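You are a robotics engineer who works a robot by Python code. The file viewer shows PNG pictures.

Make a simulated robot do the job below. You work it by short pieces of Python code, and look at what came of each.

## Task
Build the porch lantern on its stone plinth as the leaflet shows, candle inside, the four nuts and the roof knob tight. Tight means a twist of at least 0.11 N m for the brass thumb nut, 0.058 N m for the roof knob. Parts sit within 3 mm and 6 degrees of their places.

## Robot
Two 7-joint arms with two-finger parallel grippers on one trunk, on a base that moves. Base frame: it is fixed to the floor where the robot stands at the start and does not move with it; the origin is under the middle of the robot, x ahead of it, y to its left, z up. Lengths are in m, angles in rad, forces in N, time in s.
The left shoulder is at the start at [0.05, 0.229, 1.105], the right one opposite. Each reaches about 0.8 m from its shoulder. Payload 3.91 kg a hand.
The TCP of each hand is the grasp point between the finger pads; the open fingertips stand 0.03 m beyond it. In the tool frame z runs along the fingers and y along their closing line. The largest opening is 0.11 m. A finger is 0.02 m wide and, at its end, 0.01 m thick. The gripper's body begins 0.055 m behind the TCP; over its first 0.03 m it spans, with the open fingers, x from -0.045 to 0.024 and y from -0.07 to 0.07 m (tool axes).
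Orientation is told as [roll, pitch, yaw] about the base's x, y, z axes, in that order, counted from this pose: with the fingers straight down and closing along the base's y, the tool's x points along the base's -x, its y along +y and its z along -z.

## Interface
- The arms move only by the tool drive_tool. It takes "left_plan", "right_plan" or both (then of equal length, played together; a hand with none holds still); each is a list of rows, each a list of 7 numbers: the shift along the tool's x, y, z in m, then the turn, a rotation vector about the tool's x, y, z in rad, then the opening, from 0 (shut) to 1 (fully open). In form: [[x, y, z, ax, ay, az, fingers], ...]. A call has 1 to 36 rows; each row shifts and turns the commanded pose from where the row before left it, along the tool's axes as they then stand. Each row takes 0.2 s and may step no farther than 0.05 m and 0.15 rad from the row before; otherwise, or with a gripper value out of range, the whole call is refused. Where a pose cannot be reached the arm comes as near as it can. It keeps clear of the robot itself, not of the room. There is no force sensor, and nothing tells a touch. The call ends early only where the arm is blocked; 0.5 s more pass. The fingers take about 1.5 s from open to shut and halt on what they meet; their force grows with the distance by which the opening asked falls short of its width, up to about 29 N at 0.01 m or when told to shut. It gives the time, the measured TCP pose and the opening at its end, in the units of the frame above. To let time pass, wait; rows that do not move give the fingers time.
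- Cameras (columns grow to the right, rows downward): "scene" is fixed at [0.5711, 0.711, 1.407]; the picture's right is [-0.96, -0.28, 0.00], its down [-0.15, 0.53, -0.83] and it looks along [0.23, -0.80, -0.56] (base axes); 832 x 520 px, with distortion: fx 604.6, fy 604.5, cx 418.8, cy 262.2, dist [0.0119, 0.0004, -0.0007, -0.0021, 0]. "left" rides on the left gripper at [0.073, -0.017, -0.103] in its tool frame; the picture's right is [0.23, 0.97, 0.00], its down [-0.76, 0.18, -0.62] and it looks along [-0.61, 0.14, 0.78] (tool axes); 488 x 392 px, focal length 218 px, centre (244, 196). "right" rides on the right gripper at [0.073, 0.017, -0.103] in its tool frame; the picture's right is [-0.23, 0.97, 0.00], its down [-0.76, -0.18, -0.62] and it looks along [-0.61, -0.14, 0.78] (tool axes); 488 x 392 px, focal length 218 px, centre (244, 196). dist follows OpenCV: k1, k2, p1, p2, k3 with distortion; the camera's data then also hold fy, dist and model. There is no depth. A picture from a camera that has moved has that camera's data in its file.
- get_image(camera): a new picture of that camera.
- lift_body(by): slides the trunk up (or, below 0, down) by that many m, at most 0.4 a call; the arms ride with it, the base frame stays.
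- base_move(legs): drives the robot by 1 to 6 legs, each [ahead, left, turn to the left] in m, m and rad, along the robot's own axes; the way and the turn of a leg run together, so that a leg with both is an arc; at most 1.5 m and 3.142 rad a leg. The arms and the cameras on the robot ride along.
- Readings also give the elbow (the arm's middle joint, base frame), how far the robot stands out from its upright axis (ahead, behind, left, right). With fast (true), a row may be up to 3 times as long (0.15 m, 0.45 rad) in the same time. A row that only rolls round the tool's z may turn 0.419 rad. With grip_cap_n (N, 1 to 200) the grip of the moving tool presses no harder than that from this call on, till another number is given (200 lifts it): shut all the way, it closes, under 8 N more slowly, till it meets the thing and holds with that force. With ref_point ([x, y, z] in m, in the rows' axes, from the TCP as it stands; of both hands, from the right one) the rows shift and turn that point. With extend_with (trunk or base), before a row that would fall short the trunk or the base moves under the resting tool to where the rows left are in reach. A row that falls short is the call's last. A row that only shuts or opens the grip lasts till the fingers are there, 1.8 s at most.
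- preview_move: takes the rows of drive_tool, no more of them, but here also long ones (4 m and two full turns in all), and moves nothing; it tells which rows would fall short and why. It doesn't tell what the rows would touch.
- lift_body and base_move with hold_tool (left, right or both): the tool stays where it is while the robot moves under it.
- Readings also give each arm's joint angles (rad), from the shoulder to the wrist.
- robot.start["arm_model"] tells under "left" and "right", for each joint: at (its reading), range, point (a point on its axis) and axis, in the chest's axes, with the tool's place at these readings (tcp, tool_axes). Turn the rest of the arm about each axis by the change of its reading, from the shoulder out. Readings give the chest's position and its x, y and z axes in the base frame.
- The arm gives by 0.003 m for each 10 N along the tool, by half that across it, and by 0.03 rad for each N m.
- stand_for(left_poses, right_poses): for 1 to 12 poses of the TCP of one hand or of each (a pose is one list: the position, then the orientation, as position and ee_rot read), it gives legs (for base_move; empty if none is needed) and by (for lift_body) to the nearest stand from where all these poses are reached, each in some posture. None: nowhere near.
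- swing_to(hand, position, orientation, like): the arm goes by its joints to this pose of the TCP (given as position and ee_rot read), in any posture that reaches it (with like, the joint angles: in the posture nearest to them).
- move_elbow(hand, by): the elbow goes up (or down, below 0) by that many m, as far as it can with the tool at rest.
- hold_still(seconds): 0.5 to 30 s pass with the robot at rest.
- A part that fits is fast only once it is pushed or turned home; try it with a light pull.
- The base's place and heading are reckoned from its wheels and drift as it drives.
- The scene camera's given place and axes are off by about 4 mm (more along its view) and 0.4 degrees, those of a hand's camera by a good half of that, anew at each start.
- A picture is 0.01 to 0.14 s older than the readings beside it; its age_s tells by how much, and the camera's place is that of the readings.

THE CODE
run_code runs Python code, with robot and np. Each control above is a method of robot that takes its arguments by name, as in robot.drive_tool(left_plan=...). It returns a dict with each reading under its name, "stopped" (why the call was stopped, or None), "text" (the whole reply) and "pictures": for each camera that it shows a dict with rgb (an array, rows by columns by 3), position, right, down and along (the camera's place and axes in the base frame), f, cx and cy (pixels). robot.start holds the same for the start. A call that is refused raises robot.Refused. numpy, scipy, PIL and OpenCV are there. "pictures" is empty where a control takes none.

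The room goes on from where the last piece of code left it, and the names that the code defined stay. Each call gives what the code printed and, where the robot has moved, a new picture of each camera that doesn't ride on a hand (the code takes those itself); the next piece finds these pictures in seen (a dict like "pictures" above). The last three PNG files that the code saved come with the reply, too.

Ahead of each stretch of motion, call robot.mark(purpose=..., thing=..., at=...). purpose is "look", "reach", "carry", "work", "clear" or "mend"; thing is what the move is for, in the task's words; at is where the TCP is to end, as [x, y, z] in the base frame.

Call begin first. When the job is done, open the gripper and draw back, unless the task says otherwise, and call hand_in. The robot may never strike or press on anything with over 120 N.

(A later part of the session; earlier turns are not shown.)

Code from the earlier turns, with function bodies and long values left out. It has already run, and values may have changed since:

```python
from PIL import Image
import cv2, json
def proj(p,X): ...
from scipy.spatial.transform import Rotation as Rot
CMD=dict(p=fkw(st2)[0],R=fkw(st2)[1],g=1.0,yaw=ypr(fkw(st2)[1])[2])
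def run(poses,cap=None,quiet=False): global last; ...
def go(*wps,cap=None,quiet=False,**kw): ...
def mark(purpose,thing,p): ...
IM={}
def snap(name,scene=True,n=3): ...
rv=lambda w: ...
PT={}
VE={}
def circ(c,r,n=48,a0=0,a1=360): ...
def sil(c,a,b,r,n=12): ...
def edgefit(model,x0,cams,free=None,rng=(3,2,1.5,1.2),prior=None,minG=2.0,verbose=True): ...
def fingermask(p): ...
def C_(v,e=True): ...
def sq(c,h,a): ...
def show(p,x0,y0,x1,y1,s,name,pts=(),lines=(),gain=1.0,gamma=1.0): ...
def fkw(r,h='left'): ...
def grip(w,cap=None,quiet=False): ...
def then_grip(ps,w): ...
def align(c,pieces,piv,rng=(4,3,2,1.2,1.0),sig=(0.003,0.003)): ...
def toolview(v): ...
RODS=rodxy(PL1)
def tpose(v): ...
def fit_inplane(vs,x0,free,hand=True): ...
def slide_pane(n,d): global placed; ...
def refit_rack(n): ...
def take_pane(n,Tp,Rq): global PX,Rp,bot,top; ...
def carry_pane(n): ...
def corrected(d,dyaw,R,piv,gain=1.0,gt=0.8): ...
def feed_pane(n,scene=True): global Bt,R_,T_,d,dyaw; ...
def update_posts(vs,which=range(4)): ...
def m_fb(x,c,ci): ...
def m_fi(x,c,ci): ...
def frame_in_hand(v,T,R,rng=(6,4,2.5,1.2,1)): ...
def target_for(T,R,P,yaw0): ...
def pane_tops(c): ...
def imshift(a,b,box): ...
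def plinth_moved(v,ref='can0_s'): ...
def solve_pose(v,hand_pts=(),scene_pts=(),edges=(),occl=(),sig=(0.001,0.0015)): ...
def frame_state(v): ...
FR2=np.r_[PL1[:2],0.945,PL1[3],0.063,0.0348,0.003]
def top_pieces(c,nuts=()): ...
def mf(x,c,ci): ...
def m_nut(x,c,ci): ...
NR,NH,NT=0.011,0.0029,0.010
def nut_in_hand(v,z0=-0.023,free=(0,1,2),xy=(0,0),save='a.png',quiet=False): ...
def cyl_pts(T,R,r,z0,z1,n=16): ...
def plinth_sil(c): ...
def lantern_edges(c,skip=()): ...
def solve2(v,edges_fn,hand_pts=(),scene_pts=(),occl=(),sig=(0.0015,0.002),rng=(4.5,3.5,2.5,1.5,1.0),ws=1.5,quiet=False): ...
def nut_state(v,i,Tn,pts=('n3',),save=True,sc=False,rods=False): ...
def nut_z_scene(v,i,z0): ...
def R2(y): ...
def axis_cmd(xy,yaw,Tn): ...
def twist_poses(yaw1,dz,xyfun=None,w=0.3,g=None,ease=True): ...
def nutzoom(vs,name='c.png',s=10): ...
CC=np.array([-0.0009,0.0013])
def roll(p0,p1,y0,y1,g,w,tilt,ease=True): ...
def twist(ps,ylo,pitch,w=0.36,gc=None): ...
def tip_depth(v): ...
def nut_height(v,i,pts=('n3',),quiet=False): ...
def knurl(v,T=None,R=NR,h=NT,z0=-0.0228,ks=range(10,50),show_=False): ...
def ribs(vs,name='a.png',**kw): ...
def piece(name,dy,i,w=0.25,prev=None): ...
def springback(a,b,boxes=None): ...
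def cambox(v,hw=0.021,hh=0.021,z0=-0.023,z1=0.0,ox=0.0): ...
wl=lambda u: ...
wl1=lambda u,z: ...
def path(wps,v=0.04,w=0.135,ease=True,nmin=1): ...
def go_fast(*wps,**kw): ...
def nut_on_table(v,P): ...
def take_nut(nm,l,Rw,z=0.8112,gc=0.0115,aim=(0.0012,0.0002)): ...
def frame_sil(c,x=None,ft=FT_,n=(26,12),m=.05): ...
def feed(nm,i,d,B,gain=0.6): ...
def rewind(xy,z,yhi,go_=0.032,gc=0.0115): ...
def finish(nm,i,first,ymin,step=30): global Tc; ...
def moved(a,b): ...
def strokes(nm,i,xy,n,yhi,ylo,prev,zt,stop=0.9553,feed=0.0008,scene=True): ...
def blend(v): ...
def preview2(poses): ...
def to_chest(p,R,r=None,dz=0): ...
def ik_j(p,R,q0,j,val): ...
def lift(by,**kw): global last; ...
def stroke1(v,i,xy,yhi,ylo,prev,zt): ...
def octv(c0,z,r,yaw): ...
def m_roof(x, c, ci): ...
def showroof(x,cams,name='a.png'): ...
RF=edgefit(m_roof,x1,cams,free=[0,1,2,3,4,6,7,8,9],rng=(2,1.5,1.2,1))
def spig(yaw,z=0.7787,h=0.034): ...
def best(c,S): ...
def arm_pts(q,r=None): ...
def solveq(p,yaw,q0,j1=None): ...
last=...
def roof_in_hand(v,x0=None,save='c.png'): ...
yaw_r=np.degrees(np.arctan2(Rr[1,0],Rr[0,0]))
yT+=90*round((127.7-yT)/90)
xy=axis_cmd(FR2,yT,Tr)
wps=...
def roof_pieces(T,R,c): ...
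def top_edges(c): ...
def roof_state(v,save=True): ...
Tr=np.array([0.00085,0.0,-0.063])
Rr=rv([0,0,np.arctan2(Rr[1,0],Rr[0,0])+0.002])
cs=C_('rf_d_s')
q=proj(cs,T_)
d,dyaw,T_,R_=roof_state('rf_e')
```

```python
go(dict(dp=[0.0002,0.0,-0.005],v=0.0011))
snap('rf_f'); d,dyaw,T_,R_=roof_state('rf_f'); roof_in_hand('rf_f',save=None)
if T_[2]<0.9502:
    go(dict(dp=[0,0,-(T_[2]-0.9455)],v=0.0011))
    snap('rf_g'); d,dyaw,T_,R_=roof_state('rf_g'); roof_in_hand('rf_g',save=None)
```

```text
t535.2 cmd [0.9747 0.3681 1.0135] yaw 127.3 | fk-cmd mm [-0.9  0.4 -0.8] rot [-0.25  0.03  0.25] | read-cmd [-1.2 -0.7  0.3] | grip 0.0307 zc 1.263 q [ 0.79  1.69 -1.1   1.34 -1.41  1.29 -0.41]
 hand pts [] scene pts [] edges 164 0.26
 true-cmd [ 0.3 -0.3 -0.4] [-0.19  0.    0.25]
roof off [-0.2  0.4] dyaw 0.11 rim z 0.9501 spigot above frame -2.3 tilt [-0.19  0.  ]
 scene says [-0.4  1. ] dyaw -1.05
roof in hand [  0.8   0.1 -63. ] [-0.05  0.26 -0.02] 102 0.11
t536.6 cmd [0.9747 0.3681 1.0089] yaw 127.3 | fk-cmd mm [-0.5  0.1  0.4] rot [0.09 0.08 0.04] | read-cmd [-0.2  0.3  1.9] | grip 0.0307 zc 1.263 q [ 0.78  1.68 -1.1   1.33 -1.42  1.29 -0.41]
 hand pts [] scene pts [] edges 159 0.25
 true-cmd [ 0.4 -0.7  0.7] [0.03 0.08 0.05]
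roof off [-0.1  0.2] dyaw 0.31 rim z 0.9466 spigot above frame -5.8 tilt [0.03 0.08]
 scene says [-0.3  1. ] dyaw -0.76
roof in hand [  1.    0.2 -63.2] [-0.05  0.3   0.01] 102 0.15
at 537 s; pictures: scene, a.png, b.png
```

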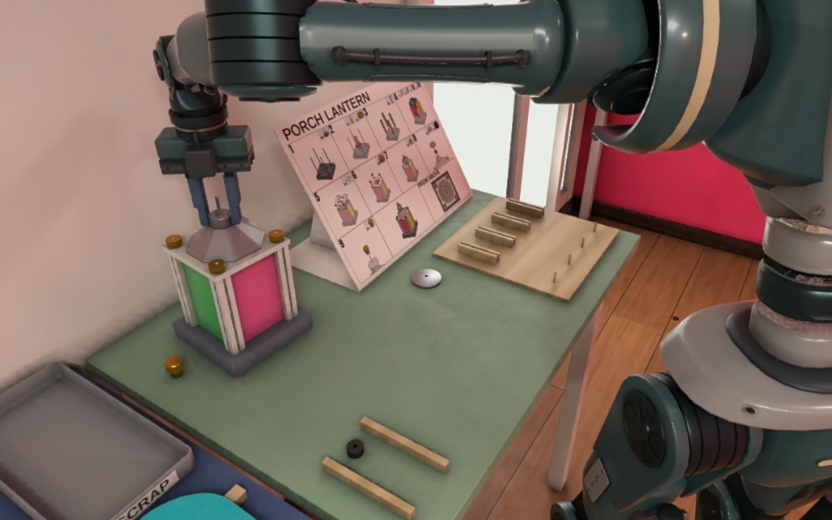

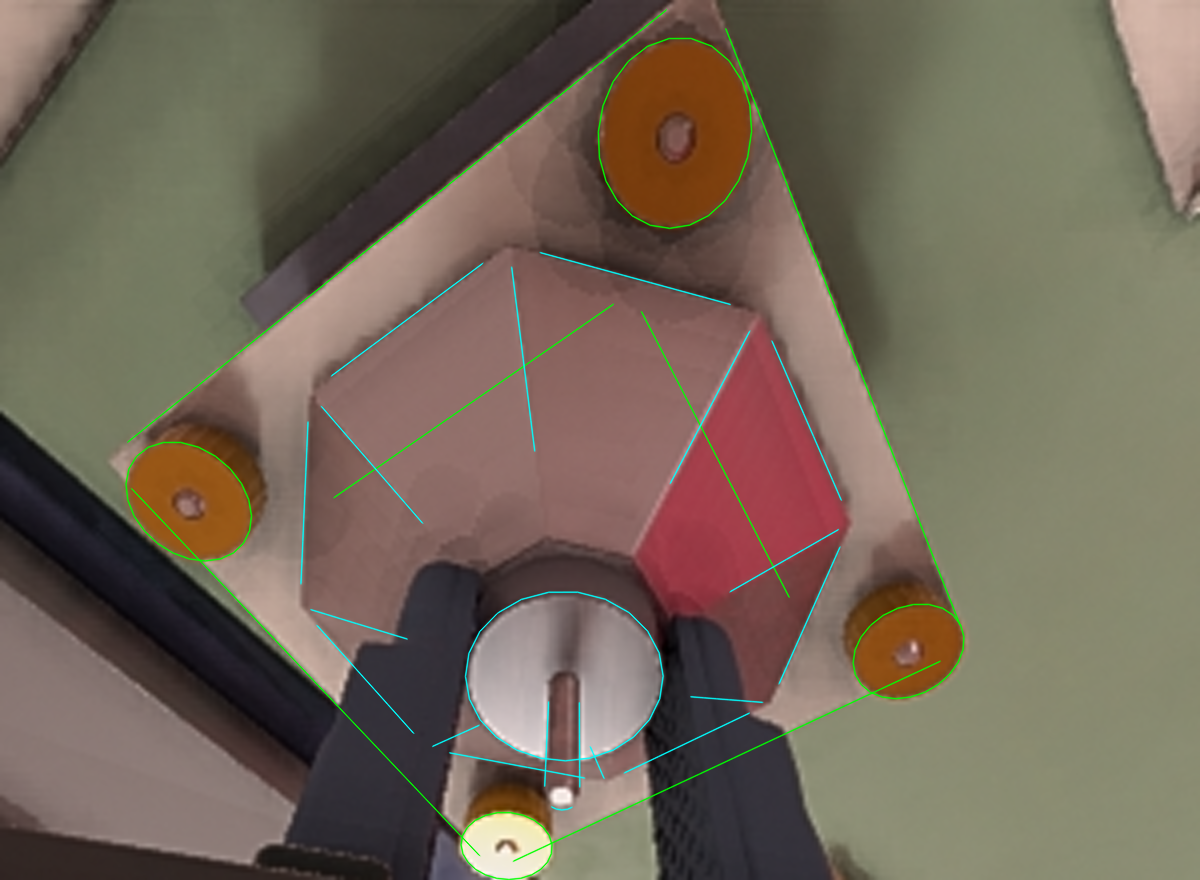

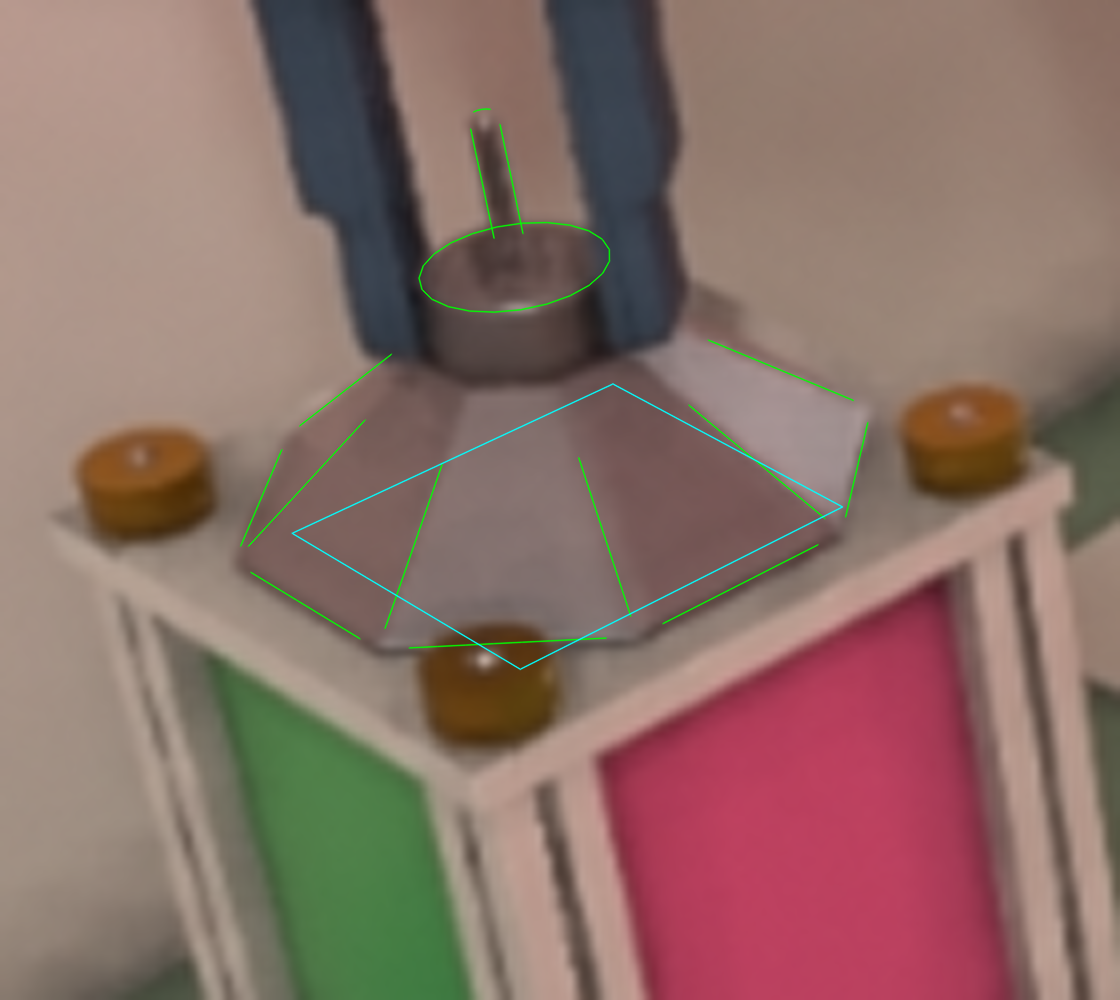

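```python
mark('work','roof',CMD['p']+[0,0,-0.002])
go(dict(dp=[0,0,-0.0022],v=0.0011))
snap('rf_h'); d,dyaw,T_,R_=roof_state('rf_h'); roof_in_hand('rf_h',save=None)
print(imshift(IM['rf_g_s'],IM['rf_h_s'],(195,226,255,258)))
# spacer, cap and knob: shapes from pictures already taken
out=[]
for v,P,r in(('n2_a',PT['sp'],30),('n2_b',PT['sp'],36),('n4_a',PT['cap'],62),('n4_c',PT['cap'],75),('n2_g',[0.99,0.49,0.795],24),('n2_j',[0.99,0.49,0.795],24)):
    if v not in VE: blend(v)
    c=C_(v); q=proj(c,P); out.append(cv2.resize(show(c,q[0]-r,q[1]-r,q[0]+r,q[1]+r,6,None,gamma=0.7),(450,450)))
Image.fromarray(np.vstack([np.hstack(out[:3]),np.hstack(out[3:])])).save('c.png')
```

```text
t537.1 cmd [0.9747 0.3681 1.0067] yaw 127.3 | fk-cmd mm [-0.6  0.3  3. ] rot [ 0.01 -0.1   0.14] | read-cmd [-0.4  0.3  4. ] | grip 0.0307 zc 1.263 q [ 0.78  1.68 -1.1   1.33 -1.42  1.28 -0.41]
 hand pts [] scene pts [] edges 161 0.27
 true-cmd [ 0.3 -0.7  2.8] [-0.   -0.03  0.07]
roof off [-0.1  0.2] dyaw 0.29 rim z 0.9465 spigot above frame -5.9 tilt [-0.   -0.03]
 scene says [-0.4  0.9] dyaw -0.57
roof in hand [  1.    0.1 -63.1] [-0.08  0.43 -0.  ] 101 0.16
[-0.0194  0.0539]
at 537 s; pictures: scene, a.png, b.png, c.png
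```

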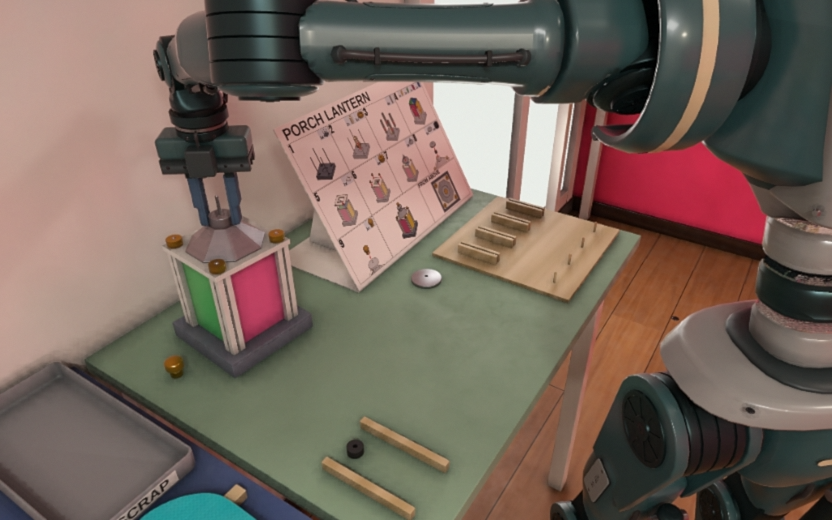

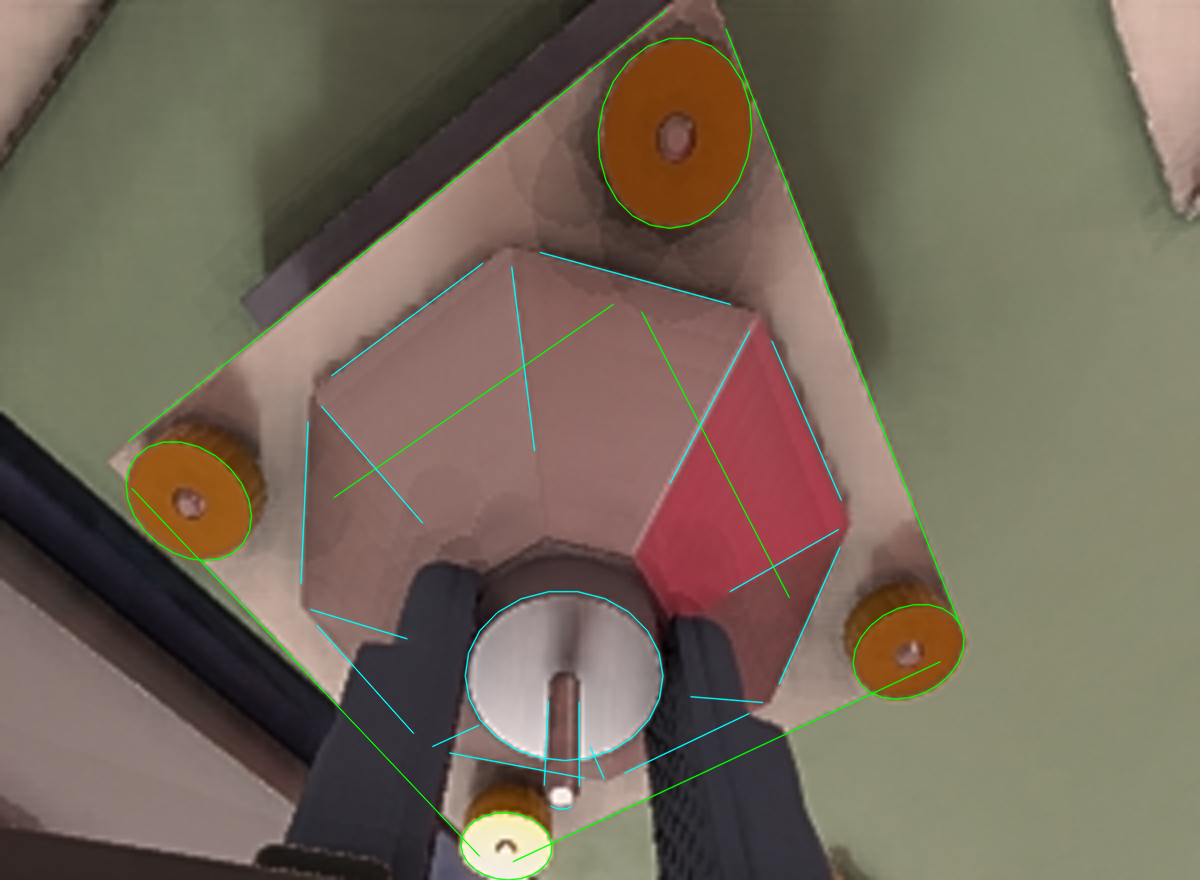

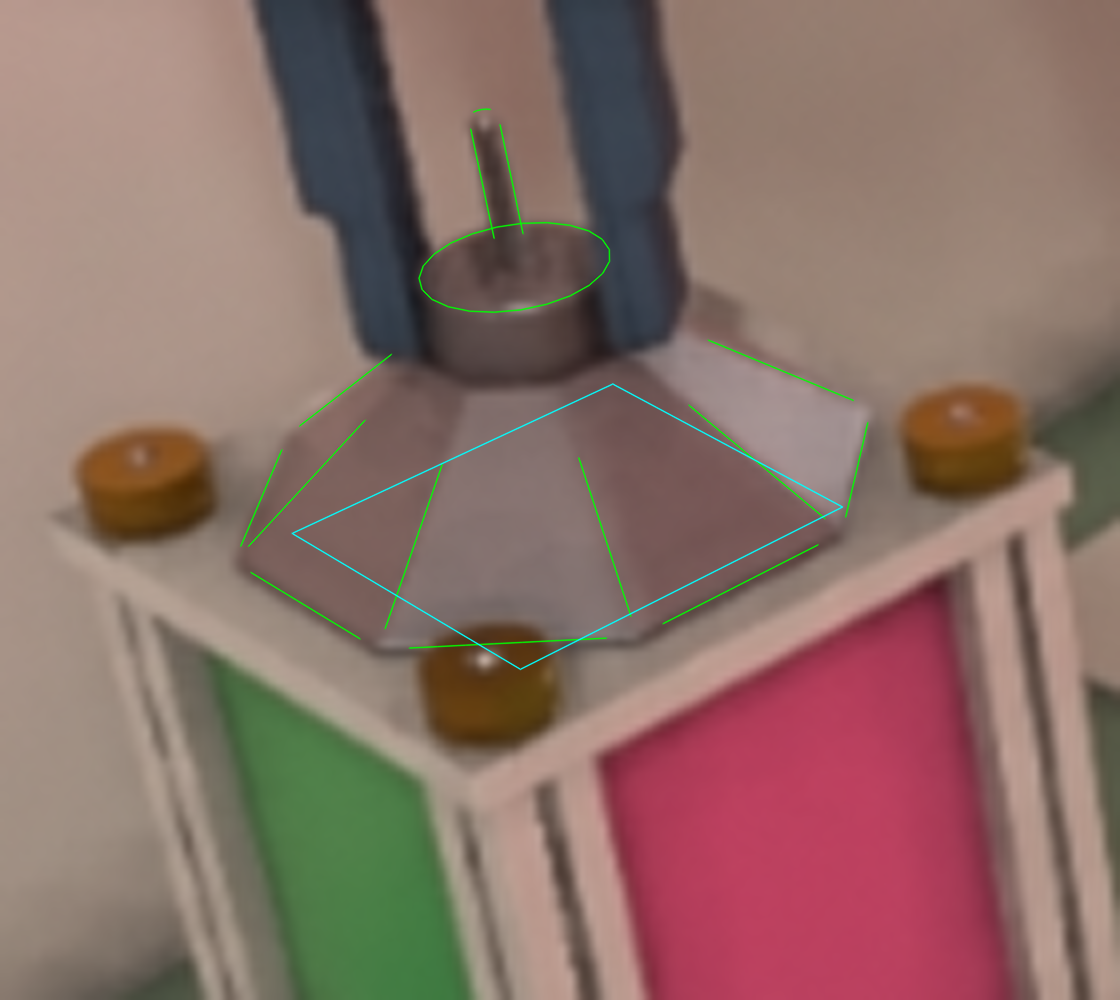

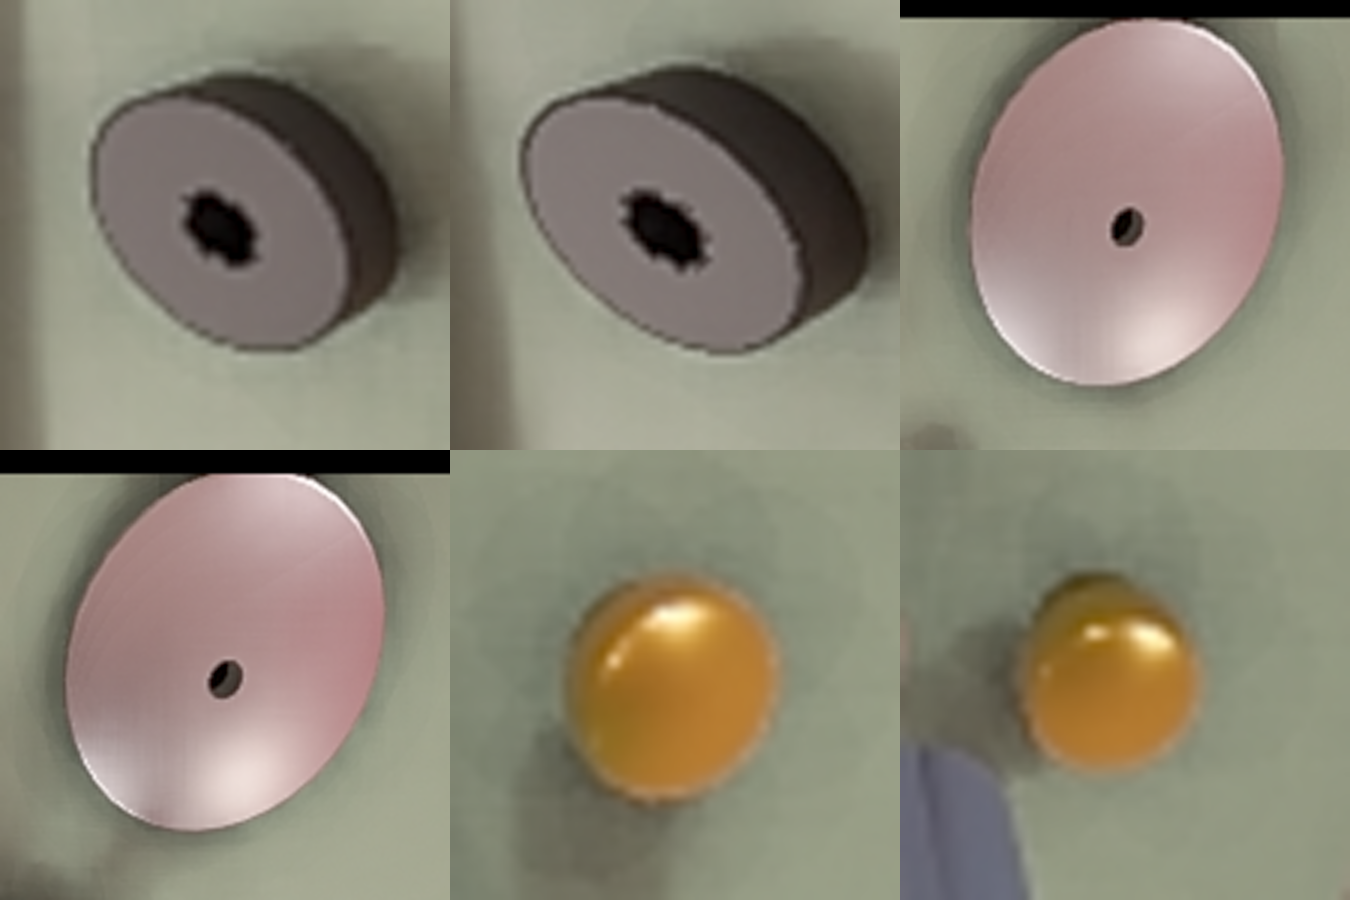

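```python
ROOF=np.r_[T_[:2],0.9465]; ROOFR=R_.copy(); ZN=ROOF[2]+RF[8]-RF[2]; 
sp=PT['sp']
cams=[]
for v in('n2_a','n2_b'): blend(v); cams.append(C_(v))
SPX=edgefit(m_nut,np.r_[sp,0.0105,0.003,0.010],cams+[C_('rf_h_s')],free=[0,1,2,3,4,5],rng=(4,3,2,1.2,1))
wps=[dict(dp=[-0.001,0.001,0.035],yaw=127,v=0.012),dict(p=[0.93,0.39,1.065],yaw=123),dict(p=[0.79,0.44,0.99],yaw=112),dict(p=[0.705,0.458,0.885],yaw=102),dict(p=[sp[0]-CC[0],sp[1]-CC[1],0.845],yaw=100,g=0.038,v=0.016)]
mark('clear','roof',CMD['p']+[0,0,0.04])
run(then_grip(path([dict(dp=[0,0,0.0032],v=0.002)]),0.046),quiet=True)
preview2(path(wps,v=0.033))
mark('reach','black spacer',[sp[0],sp[1],0.811])
go(*wps[:2],v=0.03,quiet=True)
snap('rf_i')
go(*wps[2:],v=0.033)
snap('sp_a'); blend('sp_a'); c=C_('sp_a'); tp,Rw=tpose('sp_a')
x=edgefit(m_nut,SPX,[c],free=[0,1],rng=(5,3,2,1.2,1)); l=Rw.T@(x[:3]-tp); print(l*1000)
show(c,60,0,460,240,3,'a.png',lines=m_nut(x,c,0))
show(C_('sp_a_s'),140,160,330,390,4,'b.png')
```

```text
fit [0.6856 0.4617 0.7894 0.0108 0.0029 0.0112] n,med [(63, 0.22), (61, 0.17), (61, 0.16)]
every row is in reach
t542.6 cmd [0.6868 0.4599 0.845 ] yaw 100.0 | fk-cmd mm [-0.5 -1.4  0.5] rot [-0.22 -0.03  0.07] | read-cmd [-0.5 -0.8  0.8] | grip 0.0378 zc 1.263 q [ 0.97  2.   -2.25  2.05 -2.15  0.39 -0.2 ]
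fit [0.6863 0.4611 0.7894 0.0108 0.0029 0.0112] n,med [(64, 0.11)]
[  1.9451  -0.4579 -56.1897]
at 543 s; pictures: scene, a.png, b.png
```

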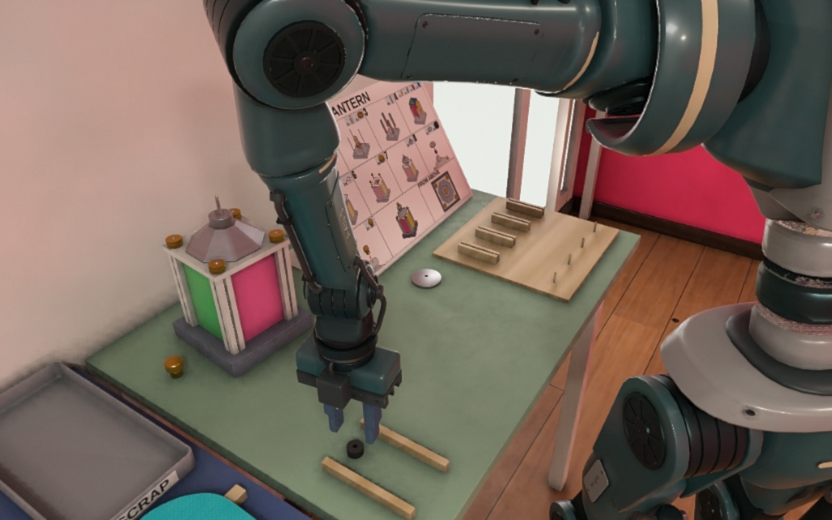

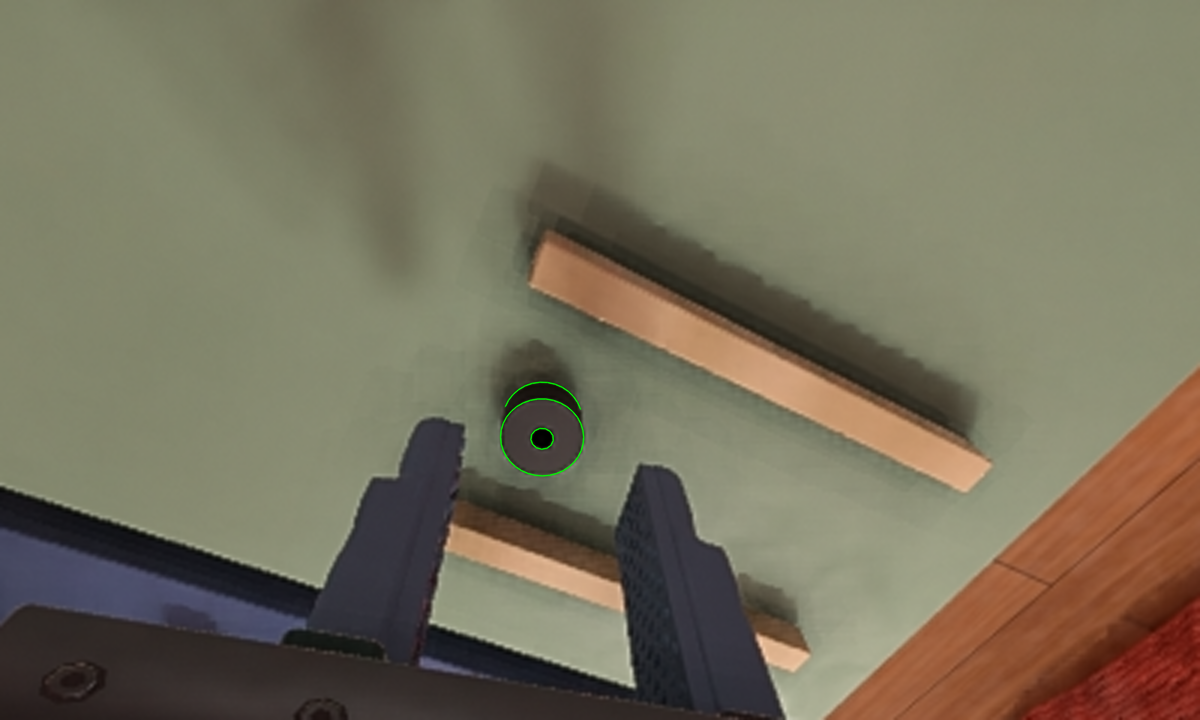

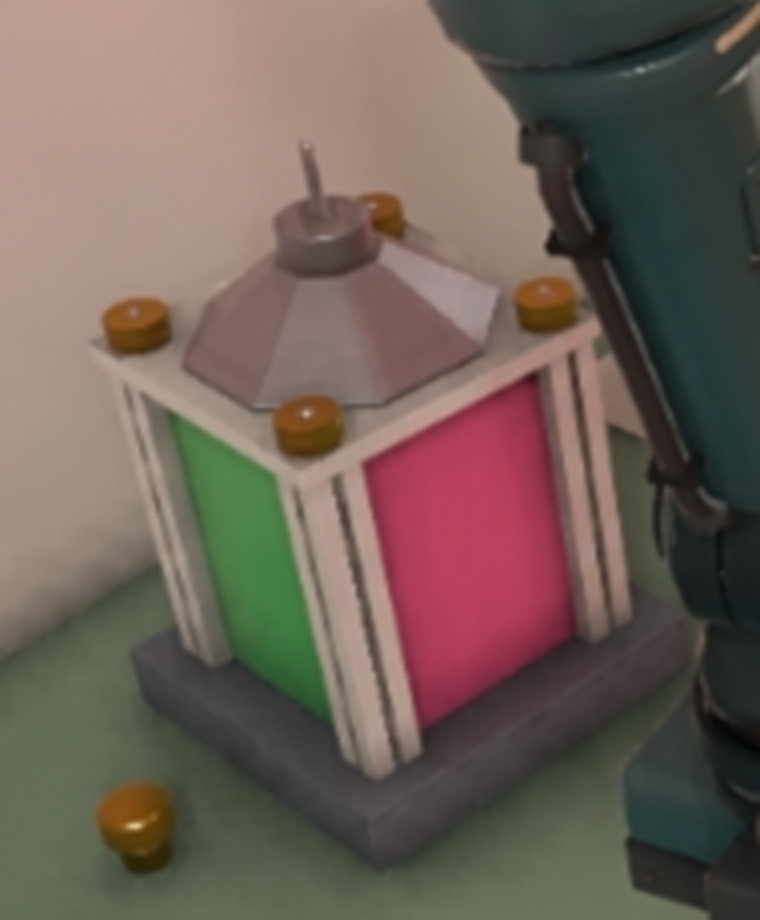

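```python
SR,SH,ST=SPX[3:6]
def ring_in_hand(v,z0,dims,xy=(0.001,0.0002),free=(0,1),save='c.png',r=40):
    c=toolview(v); c['mask']=fingermask(IM[v]); x=np.r_[xy[0],xy[1],z0,dims]
    x=edgefit(m_nut,x,[c],free=[0,1],rng=(4,3,2),verbose=False); x=edgefit(m_nut,x,[c],free=list(free),rng=(2,1.2,1))
    q=proj(c,x[:3])
    if save: show(c,q[0]-r,q[1]-r*0.9,q[0]+r,q[1]+r*0.9,400//r,save,gamma=0.7,lines=m_nut(x,c,0))
    return x[:3]
dxy=Rw@np.r_[l[:2]-[0.0008,0.0002],0]
run(then_grip(path([dict(p=[CMD['p'][0]+dxy[0],CMD['p'][1]+dxy[1],0.8108],g=0.034,v=0.006)]),0.013))
snap('sp_c',scene=False); zs=SPX[2]-fkw(last)[0][2]-0.0002
print(ring_in_hand('sp_c',zs,SPX[3:],free=(0,1,2),save=None)*1000); Ts=ring_in_hand('sp_c',zs,SPX[3:]); print(Ts*1000)
assert 0.018<last['left_grip_width']<0.0225
# stud tip from the pictures of the seated roof
blend('rf_i'); c=C_('rf_i'); show(c,140,60,360,240,5,'a.png',lines=roof_pieces(ROOF,ROOFR,c)[0]+top_edges(c))
xy=axis_cmd(ROOF,127,Ts)
wps=[dict(dp=[0.003,-0.001,0.03],yaw=101,v=0.012),dict(p=[0.77,0.44,0.98],yaw=111),dict(p=[0.90,0.392,1.08],yaw=122),dict(p=[xy[0],xy[1],1.07],yaw=127,v=0.014)]
preview2(path(wps,v=0.035))
mark('carry','black spacer',[xy[0],xy[1],1.024])
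go(*wps,v=0.035); snap('sp_d'); Ts=ring_in_hand('sp_d',zs,SPX[3:],xy=Ts[:2]); print(Ts*1000)
```

```text
t544.9 cmd [0.6872 0.4611 0.8108] yaw 100.0 | fk-cmd mm [ 0.3 -1.3  0.7] rot [-0.28 -0.02  0.07] | read-cmd [-0.8 -1.2 -0.3] | grip 0.0198 zc 1.263 q [ 1.02  1.87 -2.39  1.94 -2.32  0.31  0.02]
fit [ 0.0017  0.0001 -0.0227  0.0108  0.0029  0.0112] n,med [(42, 0.13)]
[  1.6746   0.1431 -22.7342]
fit [ 0.0015  0.0001 -0.0223  0.0108  0.0029  0.0112] n,med [(42, 0.13)]
[  1.4548   0.1014 -22.3421]
every row is in reach
t549.1 cmd [0.9755 0.3665 1.07  ] yaw 127.0 | fk-cmd mm [ 0.3  0.1 -0.7] rot [ 0.23 -0.19 -0.17] | read-cmd [ 0.7 -1.  -1.7] | grip 0.0198 zc 1.263 q [ 0.56  1.75 -0.78  1.35 -1.38  1.4  -0.42]
fit [ 0.0015  0.0001 -0.0223  0.0108  0.0029  0.0112] n,med [(42, 0.22)]
[  1.4721   0.1177 -22.3421]
at 549 s; pictures: scene, a.png, c.png
```

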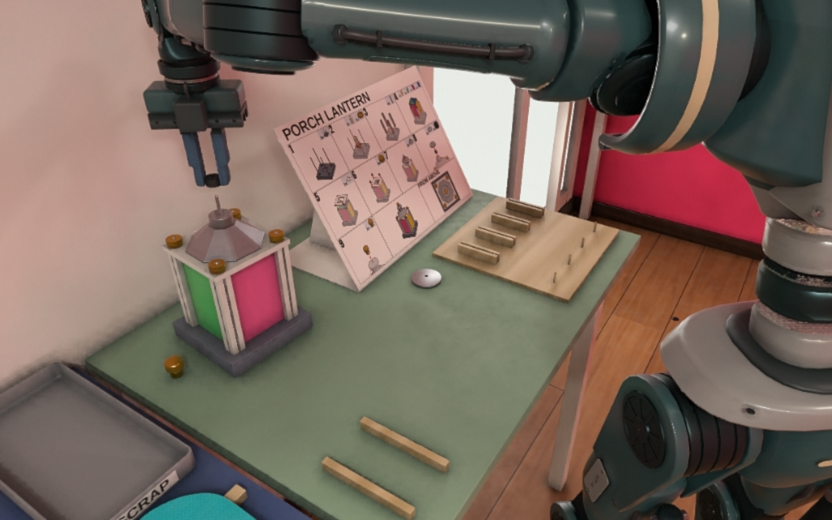

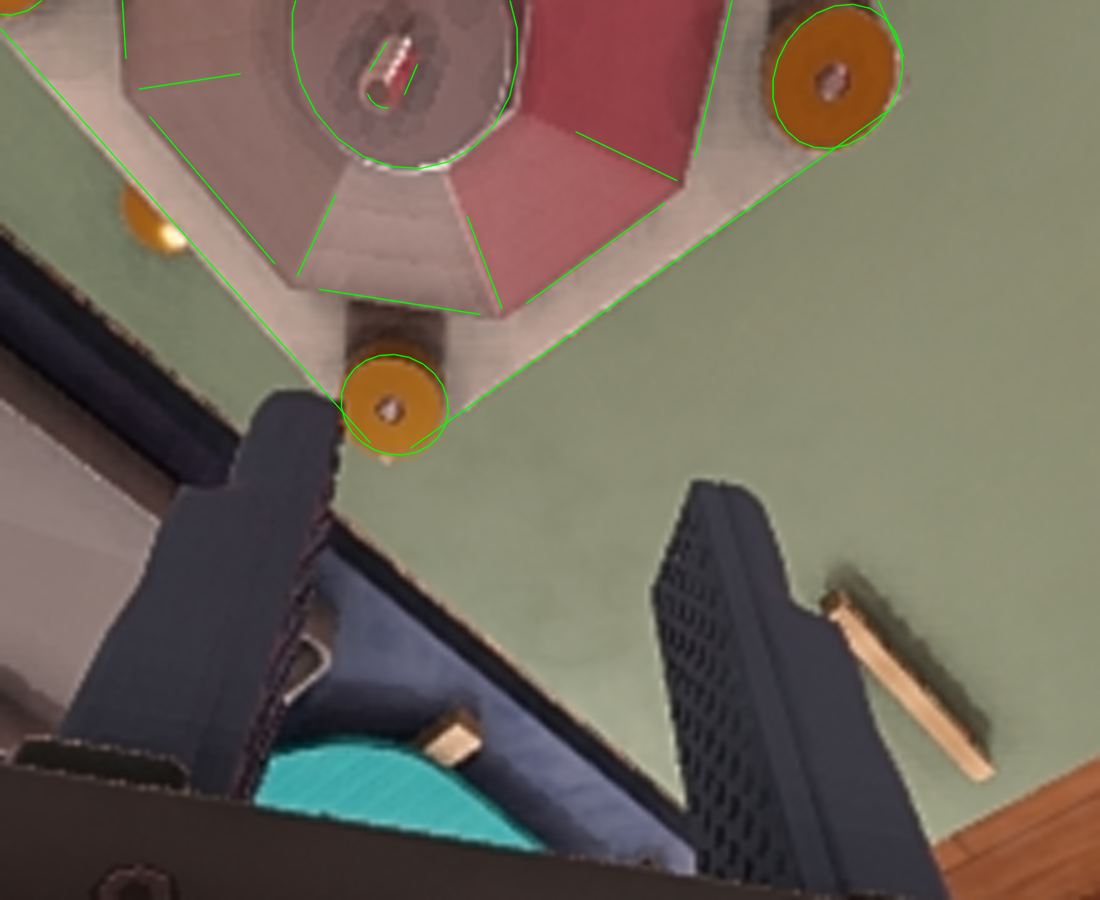

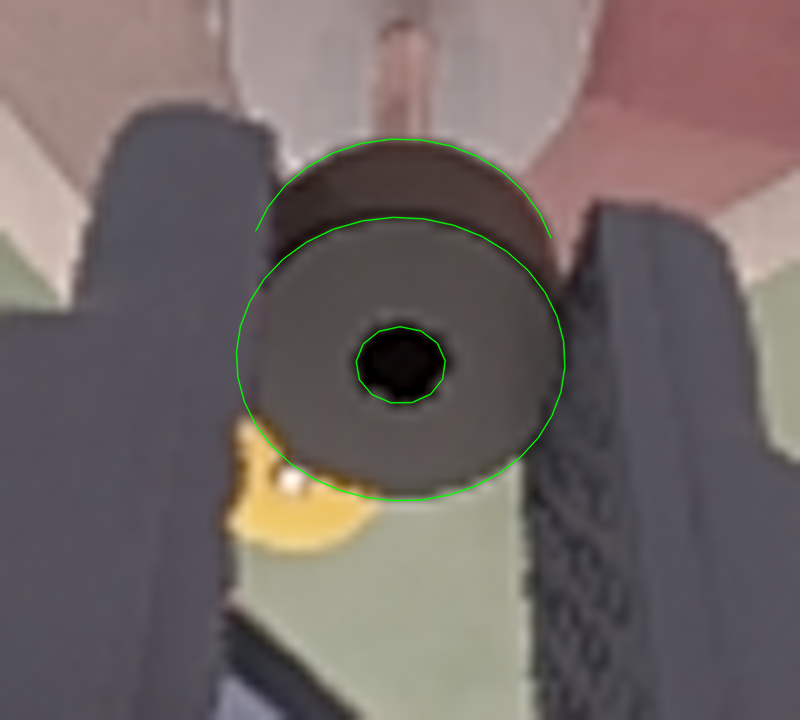

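```python
ZS=ROOF[2]+0.0737
def all_top(c,neck=True):
    L=roof_pieces(ROOF,ROOFR,c)[0]; L=L[:-3] if neck else L[:-4]
    E=frame_sil(c); E=[k for k in E if np.abs(R2(-np.degrees(FR2[3]))@(k.mean(0)[:2]-FR2[:2])).max()>0.05]
    return L+E+[circ(np.r_[RODS[j][:2],0.955],NR,24) for j in range(4)]
def stud_state(v,Tin,dims,sc=True,save=True,extra_occ=(),neck=True,hole=2.6,model=None):
    blend(v); tp,Rw=tpose(v); T=tp+Rw@Tin; model=model or m_nut
    occ=[cyl_pts(T,Rw,dims[0]+0.0015,0.001,-dims[2]-0.001)]+list(extra_occ)
    tp,Rw=solve2(v,lambda c:all_top(c,neck),[],[(Tin,hole)] if sc else [],occ)
    T=tp+Rw@Tin; B=T-Rw[:,2]*dims[2]; d=np.r_[ROOF[:2]-B[:2],0]
    print('bottom off',np.round(-d[:2]*1000,1),'above tip %.1f mm'%((B[2]-ZS)*1000),'above neck %.1f'%((B[2]-ZN)*1000),'tilt',np.round(np.degrees(np.cross([0,0,1],Rw[:,2]))[:2],2))
    if save:
        stud=lambda c:sil(c,np.r_[ROOF[:2],ZN],np.r_[ROOF[:2],ZS-0.001],0.0025,6)+[circ(np.r_[ROOF[:2],ZS],0.0015,16)]
        c=C_(v); show(c,130,20,370,220,5,'a.png',lines=all_top(c,neck)+[(k,1) for k in model(np.r_[T,dims],c,0)]+[(k,2) for k in stud(c)],gamma=0.8)
        cs=C_(v+'_s'); q=proj(cs,T); show(cs,q[0]-35,q[1]-22,q[0]+35,q[1]+50,12,'b.png',lines=[(k,1) for k in model(np.r_[T,dims],cs,0)]+stud(cs)+[circ(np.r_[ROOF[:2],ZN],0.016,30)],gamma=0.7)
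    return d,B,Rw
d,B,Rw=stud_state('sp_d',Ts,SPX[3:],sc=False)
```

```text
hand pts [] scene pts [] edges 235 0.22
 true-cmd [ 1.2 -1.  -1.2] [ 0.21  0.03 -0.14]
bottom off [ 1.1 -1.3] above tip 15.1 mm above neck 44.8 tilt [0.21 0.03]
at 549 s; pictures: a.png, b.png
```

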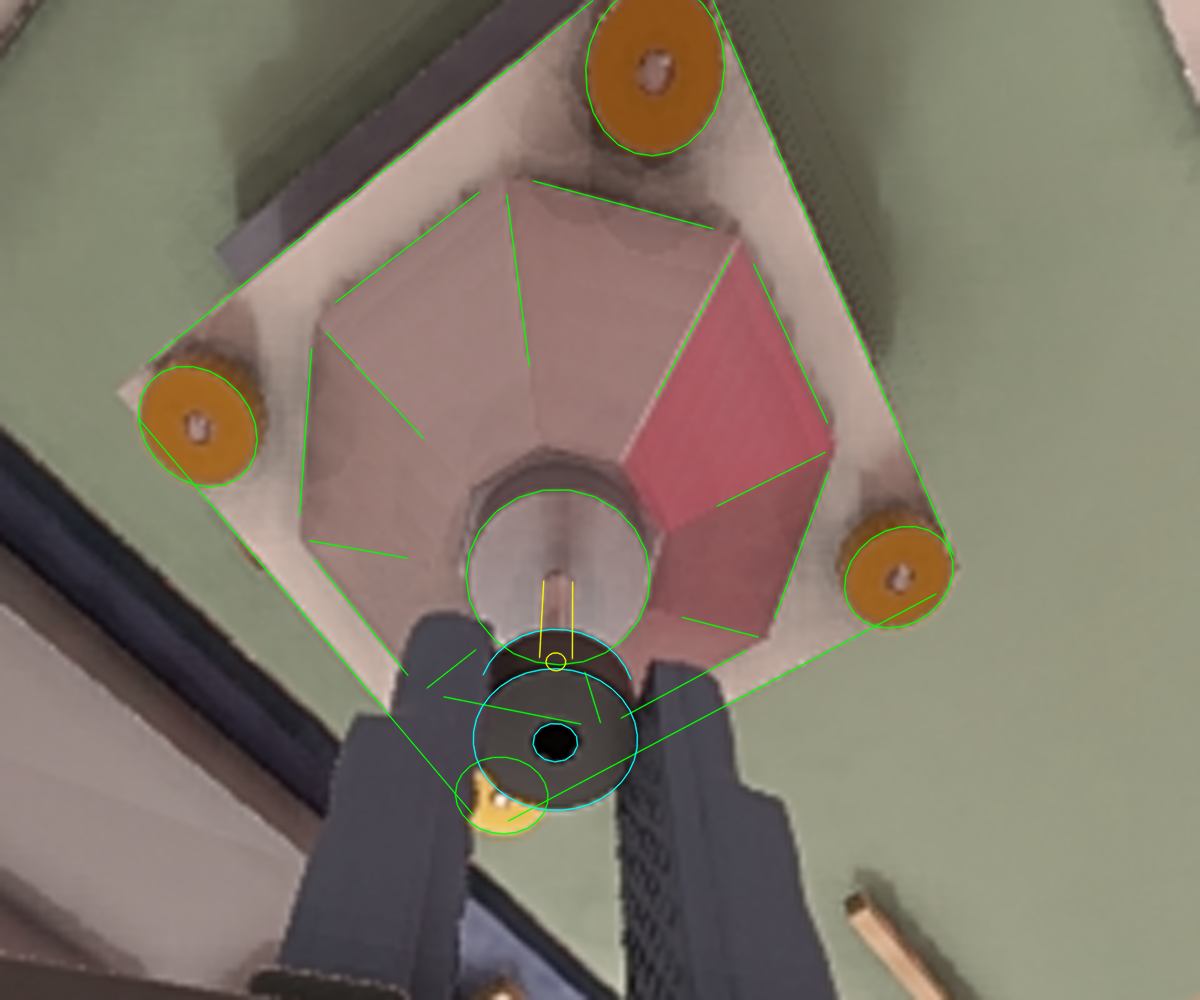

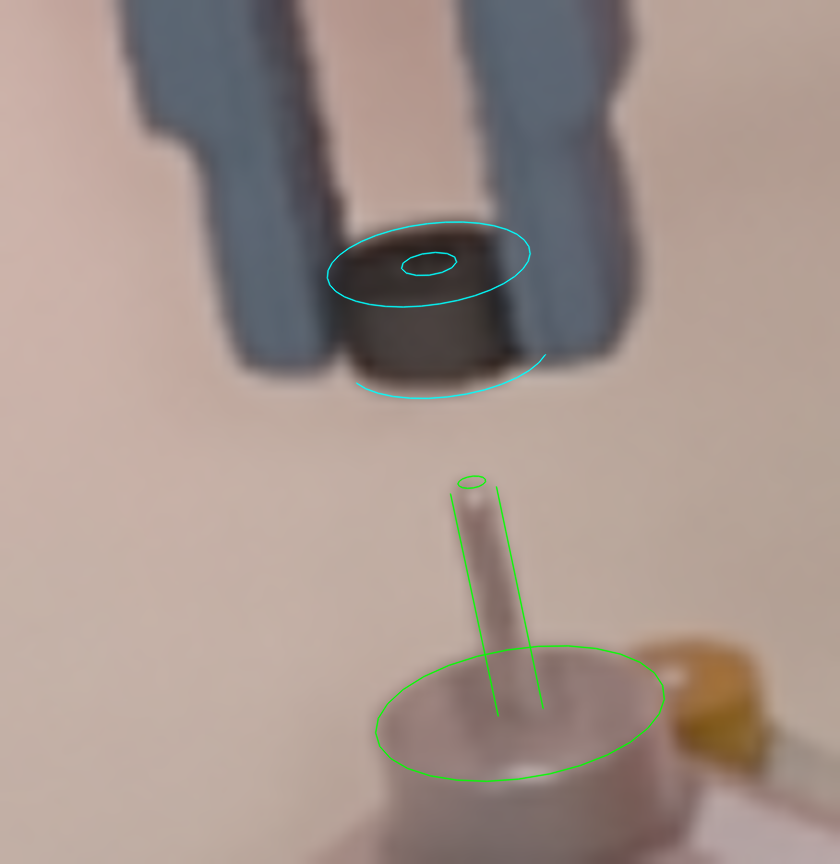

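```python
SD=np.array([SR,SH,0.0103])
go(dict(dp=[d[0]*0.9,d[1]*0.9,-(B[2]+0.001-ZS-0.003)],v=0.003))
snap('sp_e'); d,B,Rw=stud_state('sp_e',Ts,SD,sc=False)
```

```text
t550.8 cmd [0.9745 0.3677 1.0569] yaw 127.0 | fk-cmd mm [0.2 1.  0.7] rot [ 0.1  -0.31 -0.14] | read-cmd [-1.  -0.9  0.2] | grip 0.0198 zc 1.263 q [ 0.56  1.75 -0.82  1.36 -1.36  1.35 -0.42]
 hand pts [] scene pts [] edges 234 0.19
 true-cmd [ 0.8  0.  -0.3] [ 0.25  0.03 -0.09]
bottom off [-0.3  0.9] above tip 3.8 mm above neck 33.5 tilt [0.25 0.03]
at 551 s; pictures: scene, a.png, b.png
```

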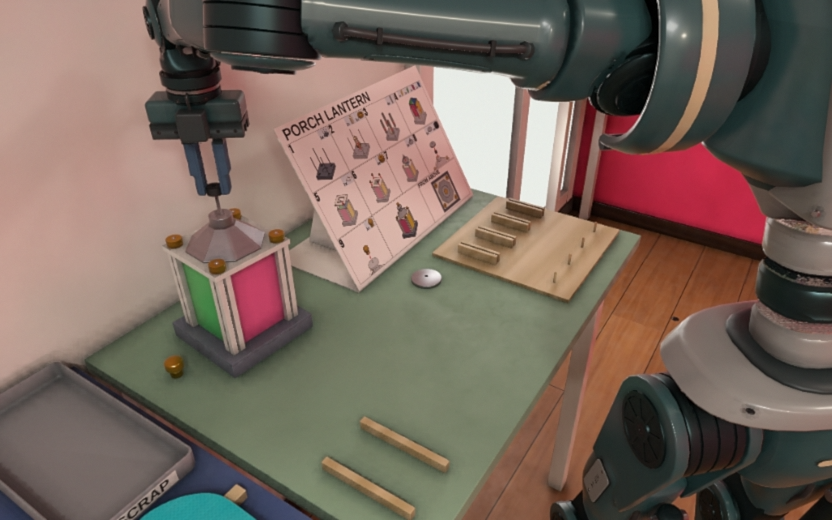

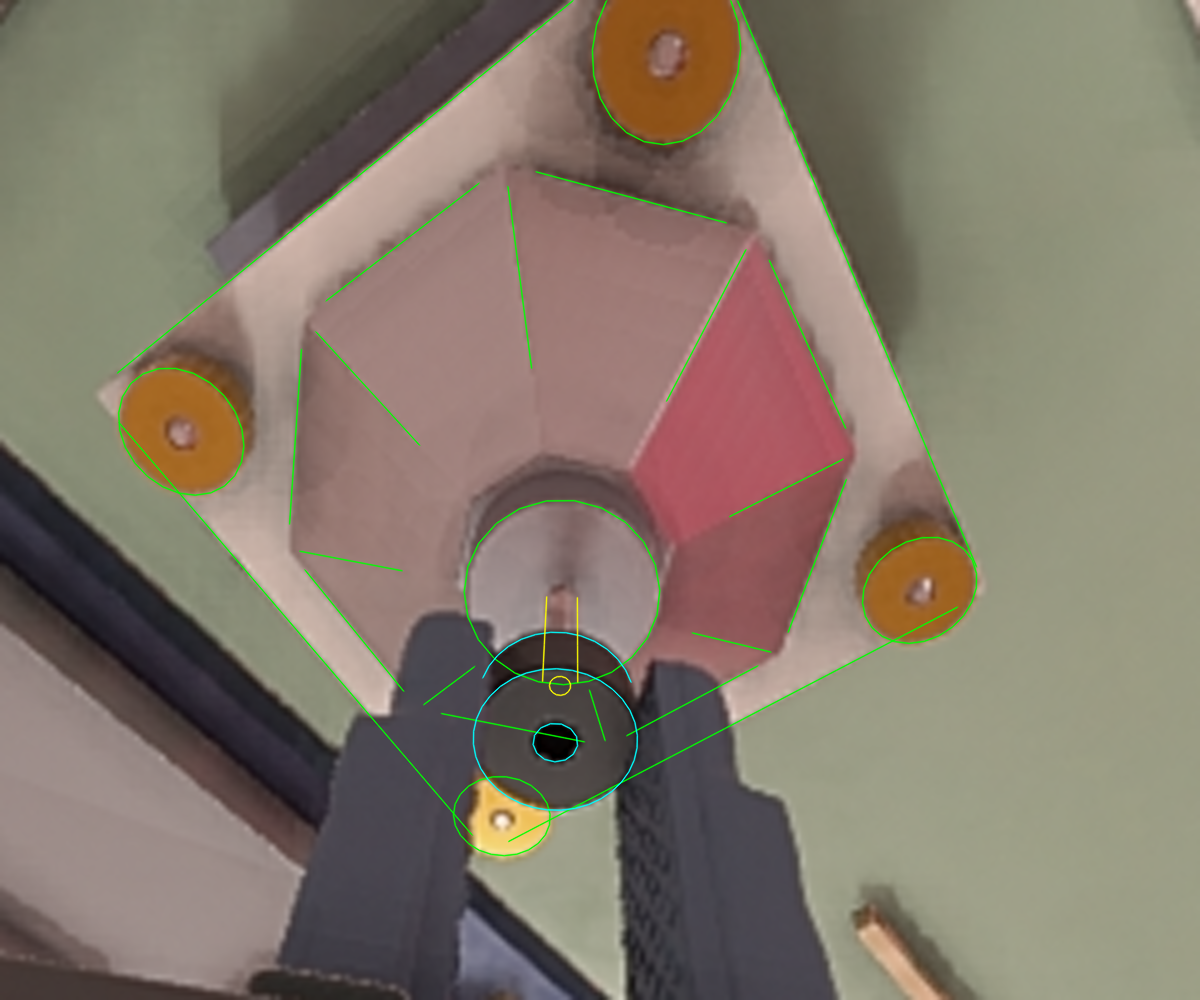

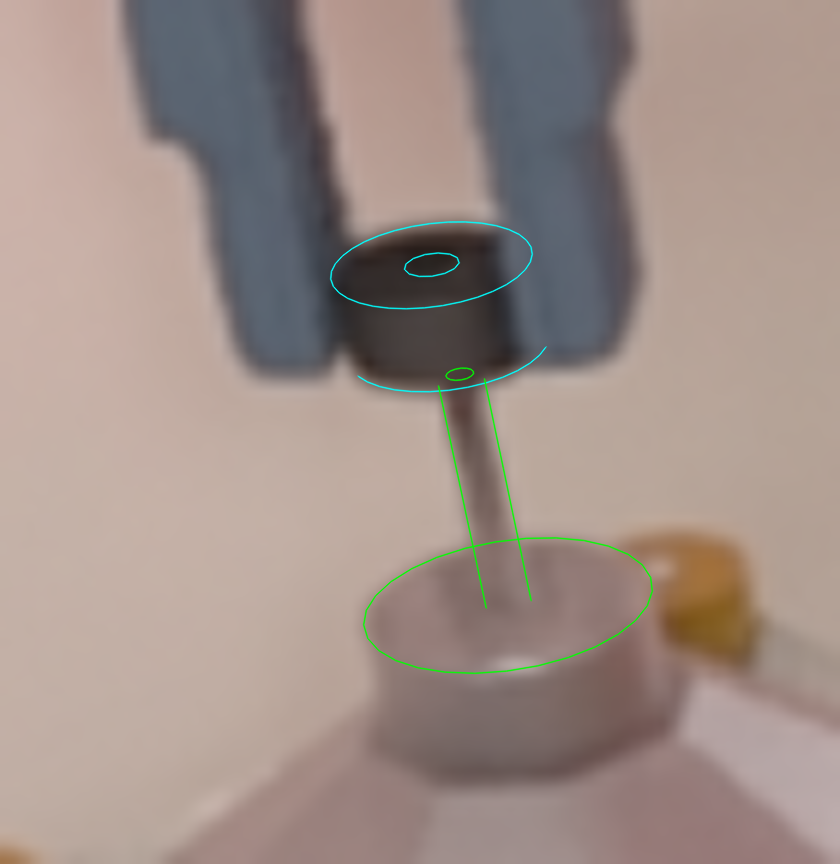

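```python
go(dict(dp=[d[0]*0.7,d[1]*0.7,-0.0018],v=0.001),dict(dp=[0,0,-0.0062],v=0.0013))
snap('sp_f'); Tq=ring_in_hand('sp_f',Ts[2],SPX[3:],xy=Ts[:2],save=None); print((Tq-Ts)*1000); d,B,Rw=stud_state('sp_f',Ts,SD,sc=False)
if B[2]<ZS-0.003 and abs(Tq[0]-Ts[0])<0.0005:
    go(dict(dp=[d[0]*0.5,d[1]*0.5,-(B[2]-ZN-0.004)],v=0.0035),dict(dp=[0,0,-0.004],v=0.0015))
    snap('sp_g'); Tq=ring_in_hand('sp_g',Ts[2],SPX[3:],xy=Ts[:2],save=None); print((Tq-Ts)*1000); d,B,Rw=stud_state('sp_g',Ts,SD,sc=False)
```

```text
t552.4 cmd [0.9747 0.3671 1.0489] yaw 127.0 | fk-cmd mm [-0.2  1.7  0.6] rot [ 0.17 -0.24 -0.13] | read-cmd [-1.7  0.5 -0.6] | grip 0.0198 zc 1.263 q [ 0.55  1.75 -0.83  1.36 -1.36  1.34 -0.42]
fit [ 0.0016  0.0001 -0.0223  0.0108  0.0029  0.0112] n,med [(42, 0.23)]
[ 0.0781 -0.0556  0.    ]
 hand pts [] scene pts [] edges 233 0.21
 true-cmd [ 0.5  0.1 -0.1] [ 0.35  0.09 -0.1 ]
bottom off [-0.4  0.4] above tip -4.0 mm above neck 25.7 tilt [0.35 0.09]
t554.5 cmd [0.9749 0.3669 1.0233] yaw 127.0 | fk-cmd mm [-1.1 -0.2  0.9] rot [ 0.11 -0.23 -0.13] | read-cmd [-1.1 -1.8  0.8] | grip 0.0198 zc 1.263 q [ 0.53  1.72 -0.87  1.35 -1.37  1.27 -0.42]
fit [ 0.0016  0.0002 -0.0223  0.0108  0.0029  0.0112] n,med [(39, 0.26)]
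[0.1221 0.0943 0.    ]
 hand pts [] scene pts [] edges 237 0.23
 true-cmd [-0.1 -0.5  0.6] [ 0.09 -0.16 -0.11]
bottom off [-0.7 -0.6] above tip -29.0 mm above neck 0.8 tilt [ 0.09 -0.17]
at 555 s; pictures: scene, a.png, b.png
```

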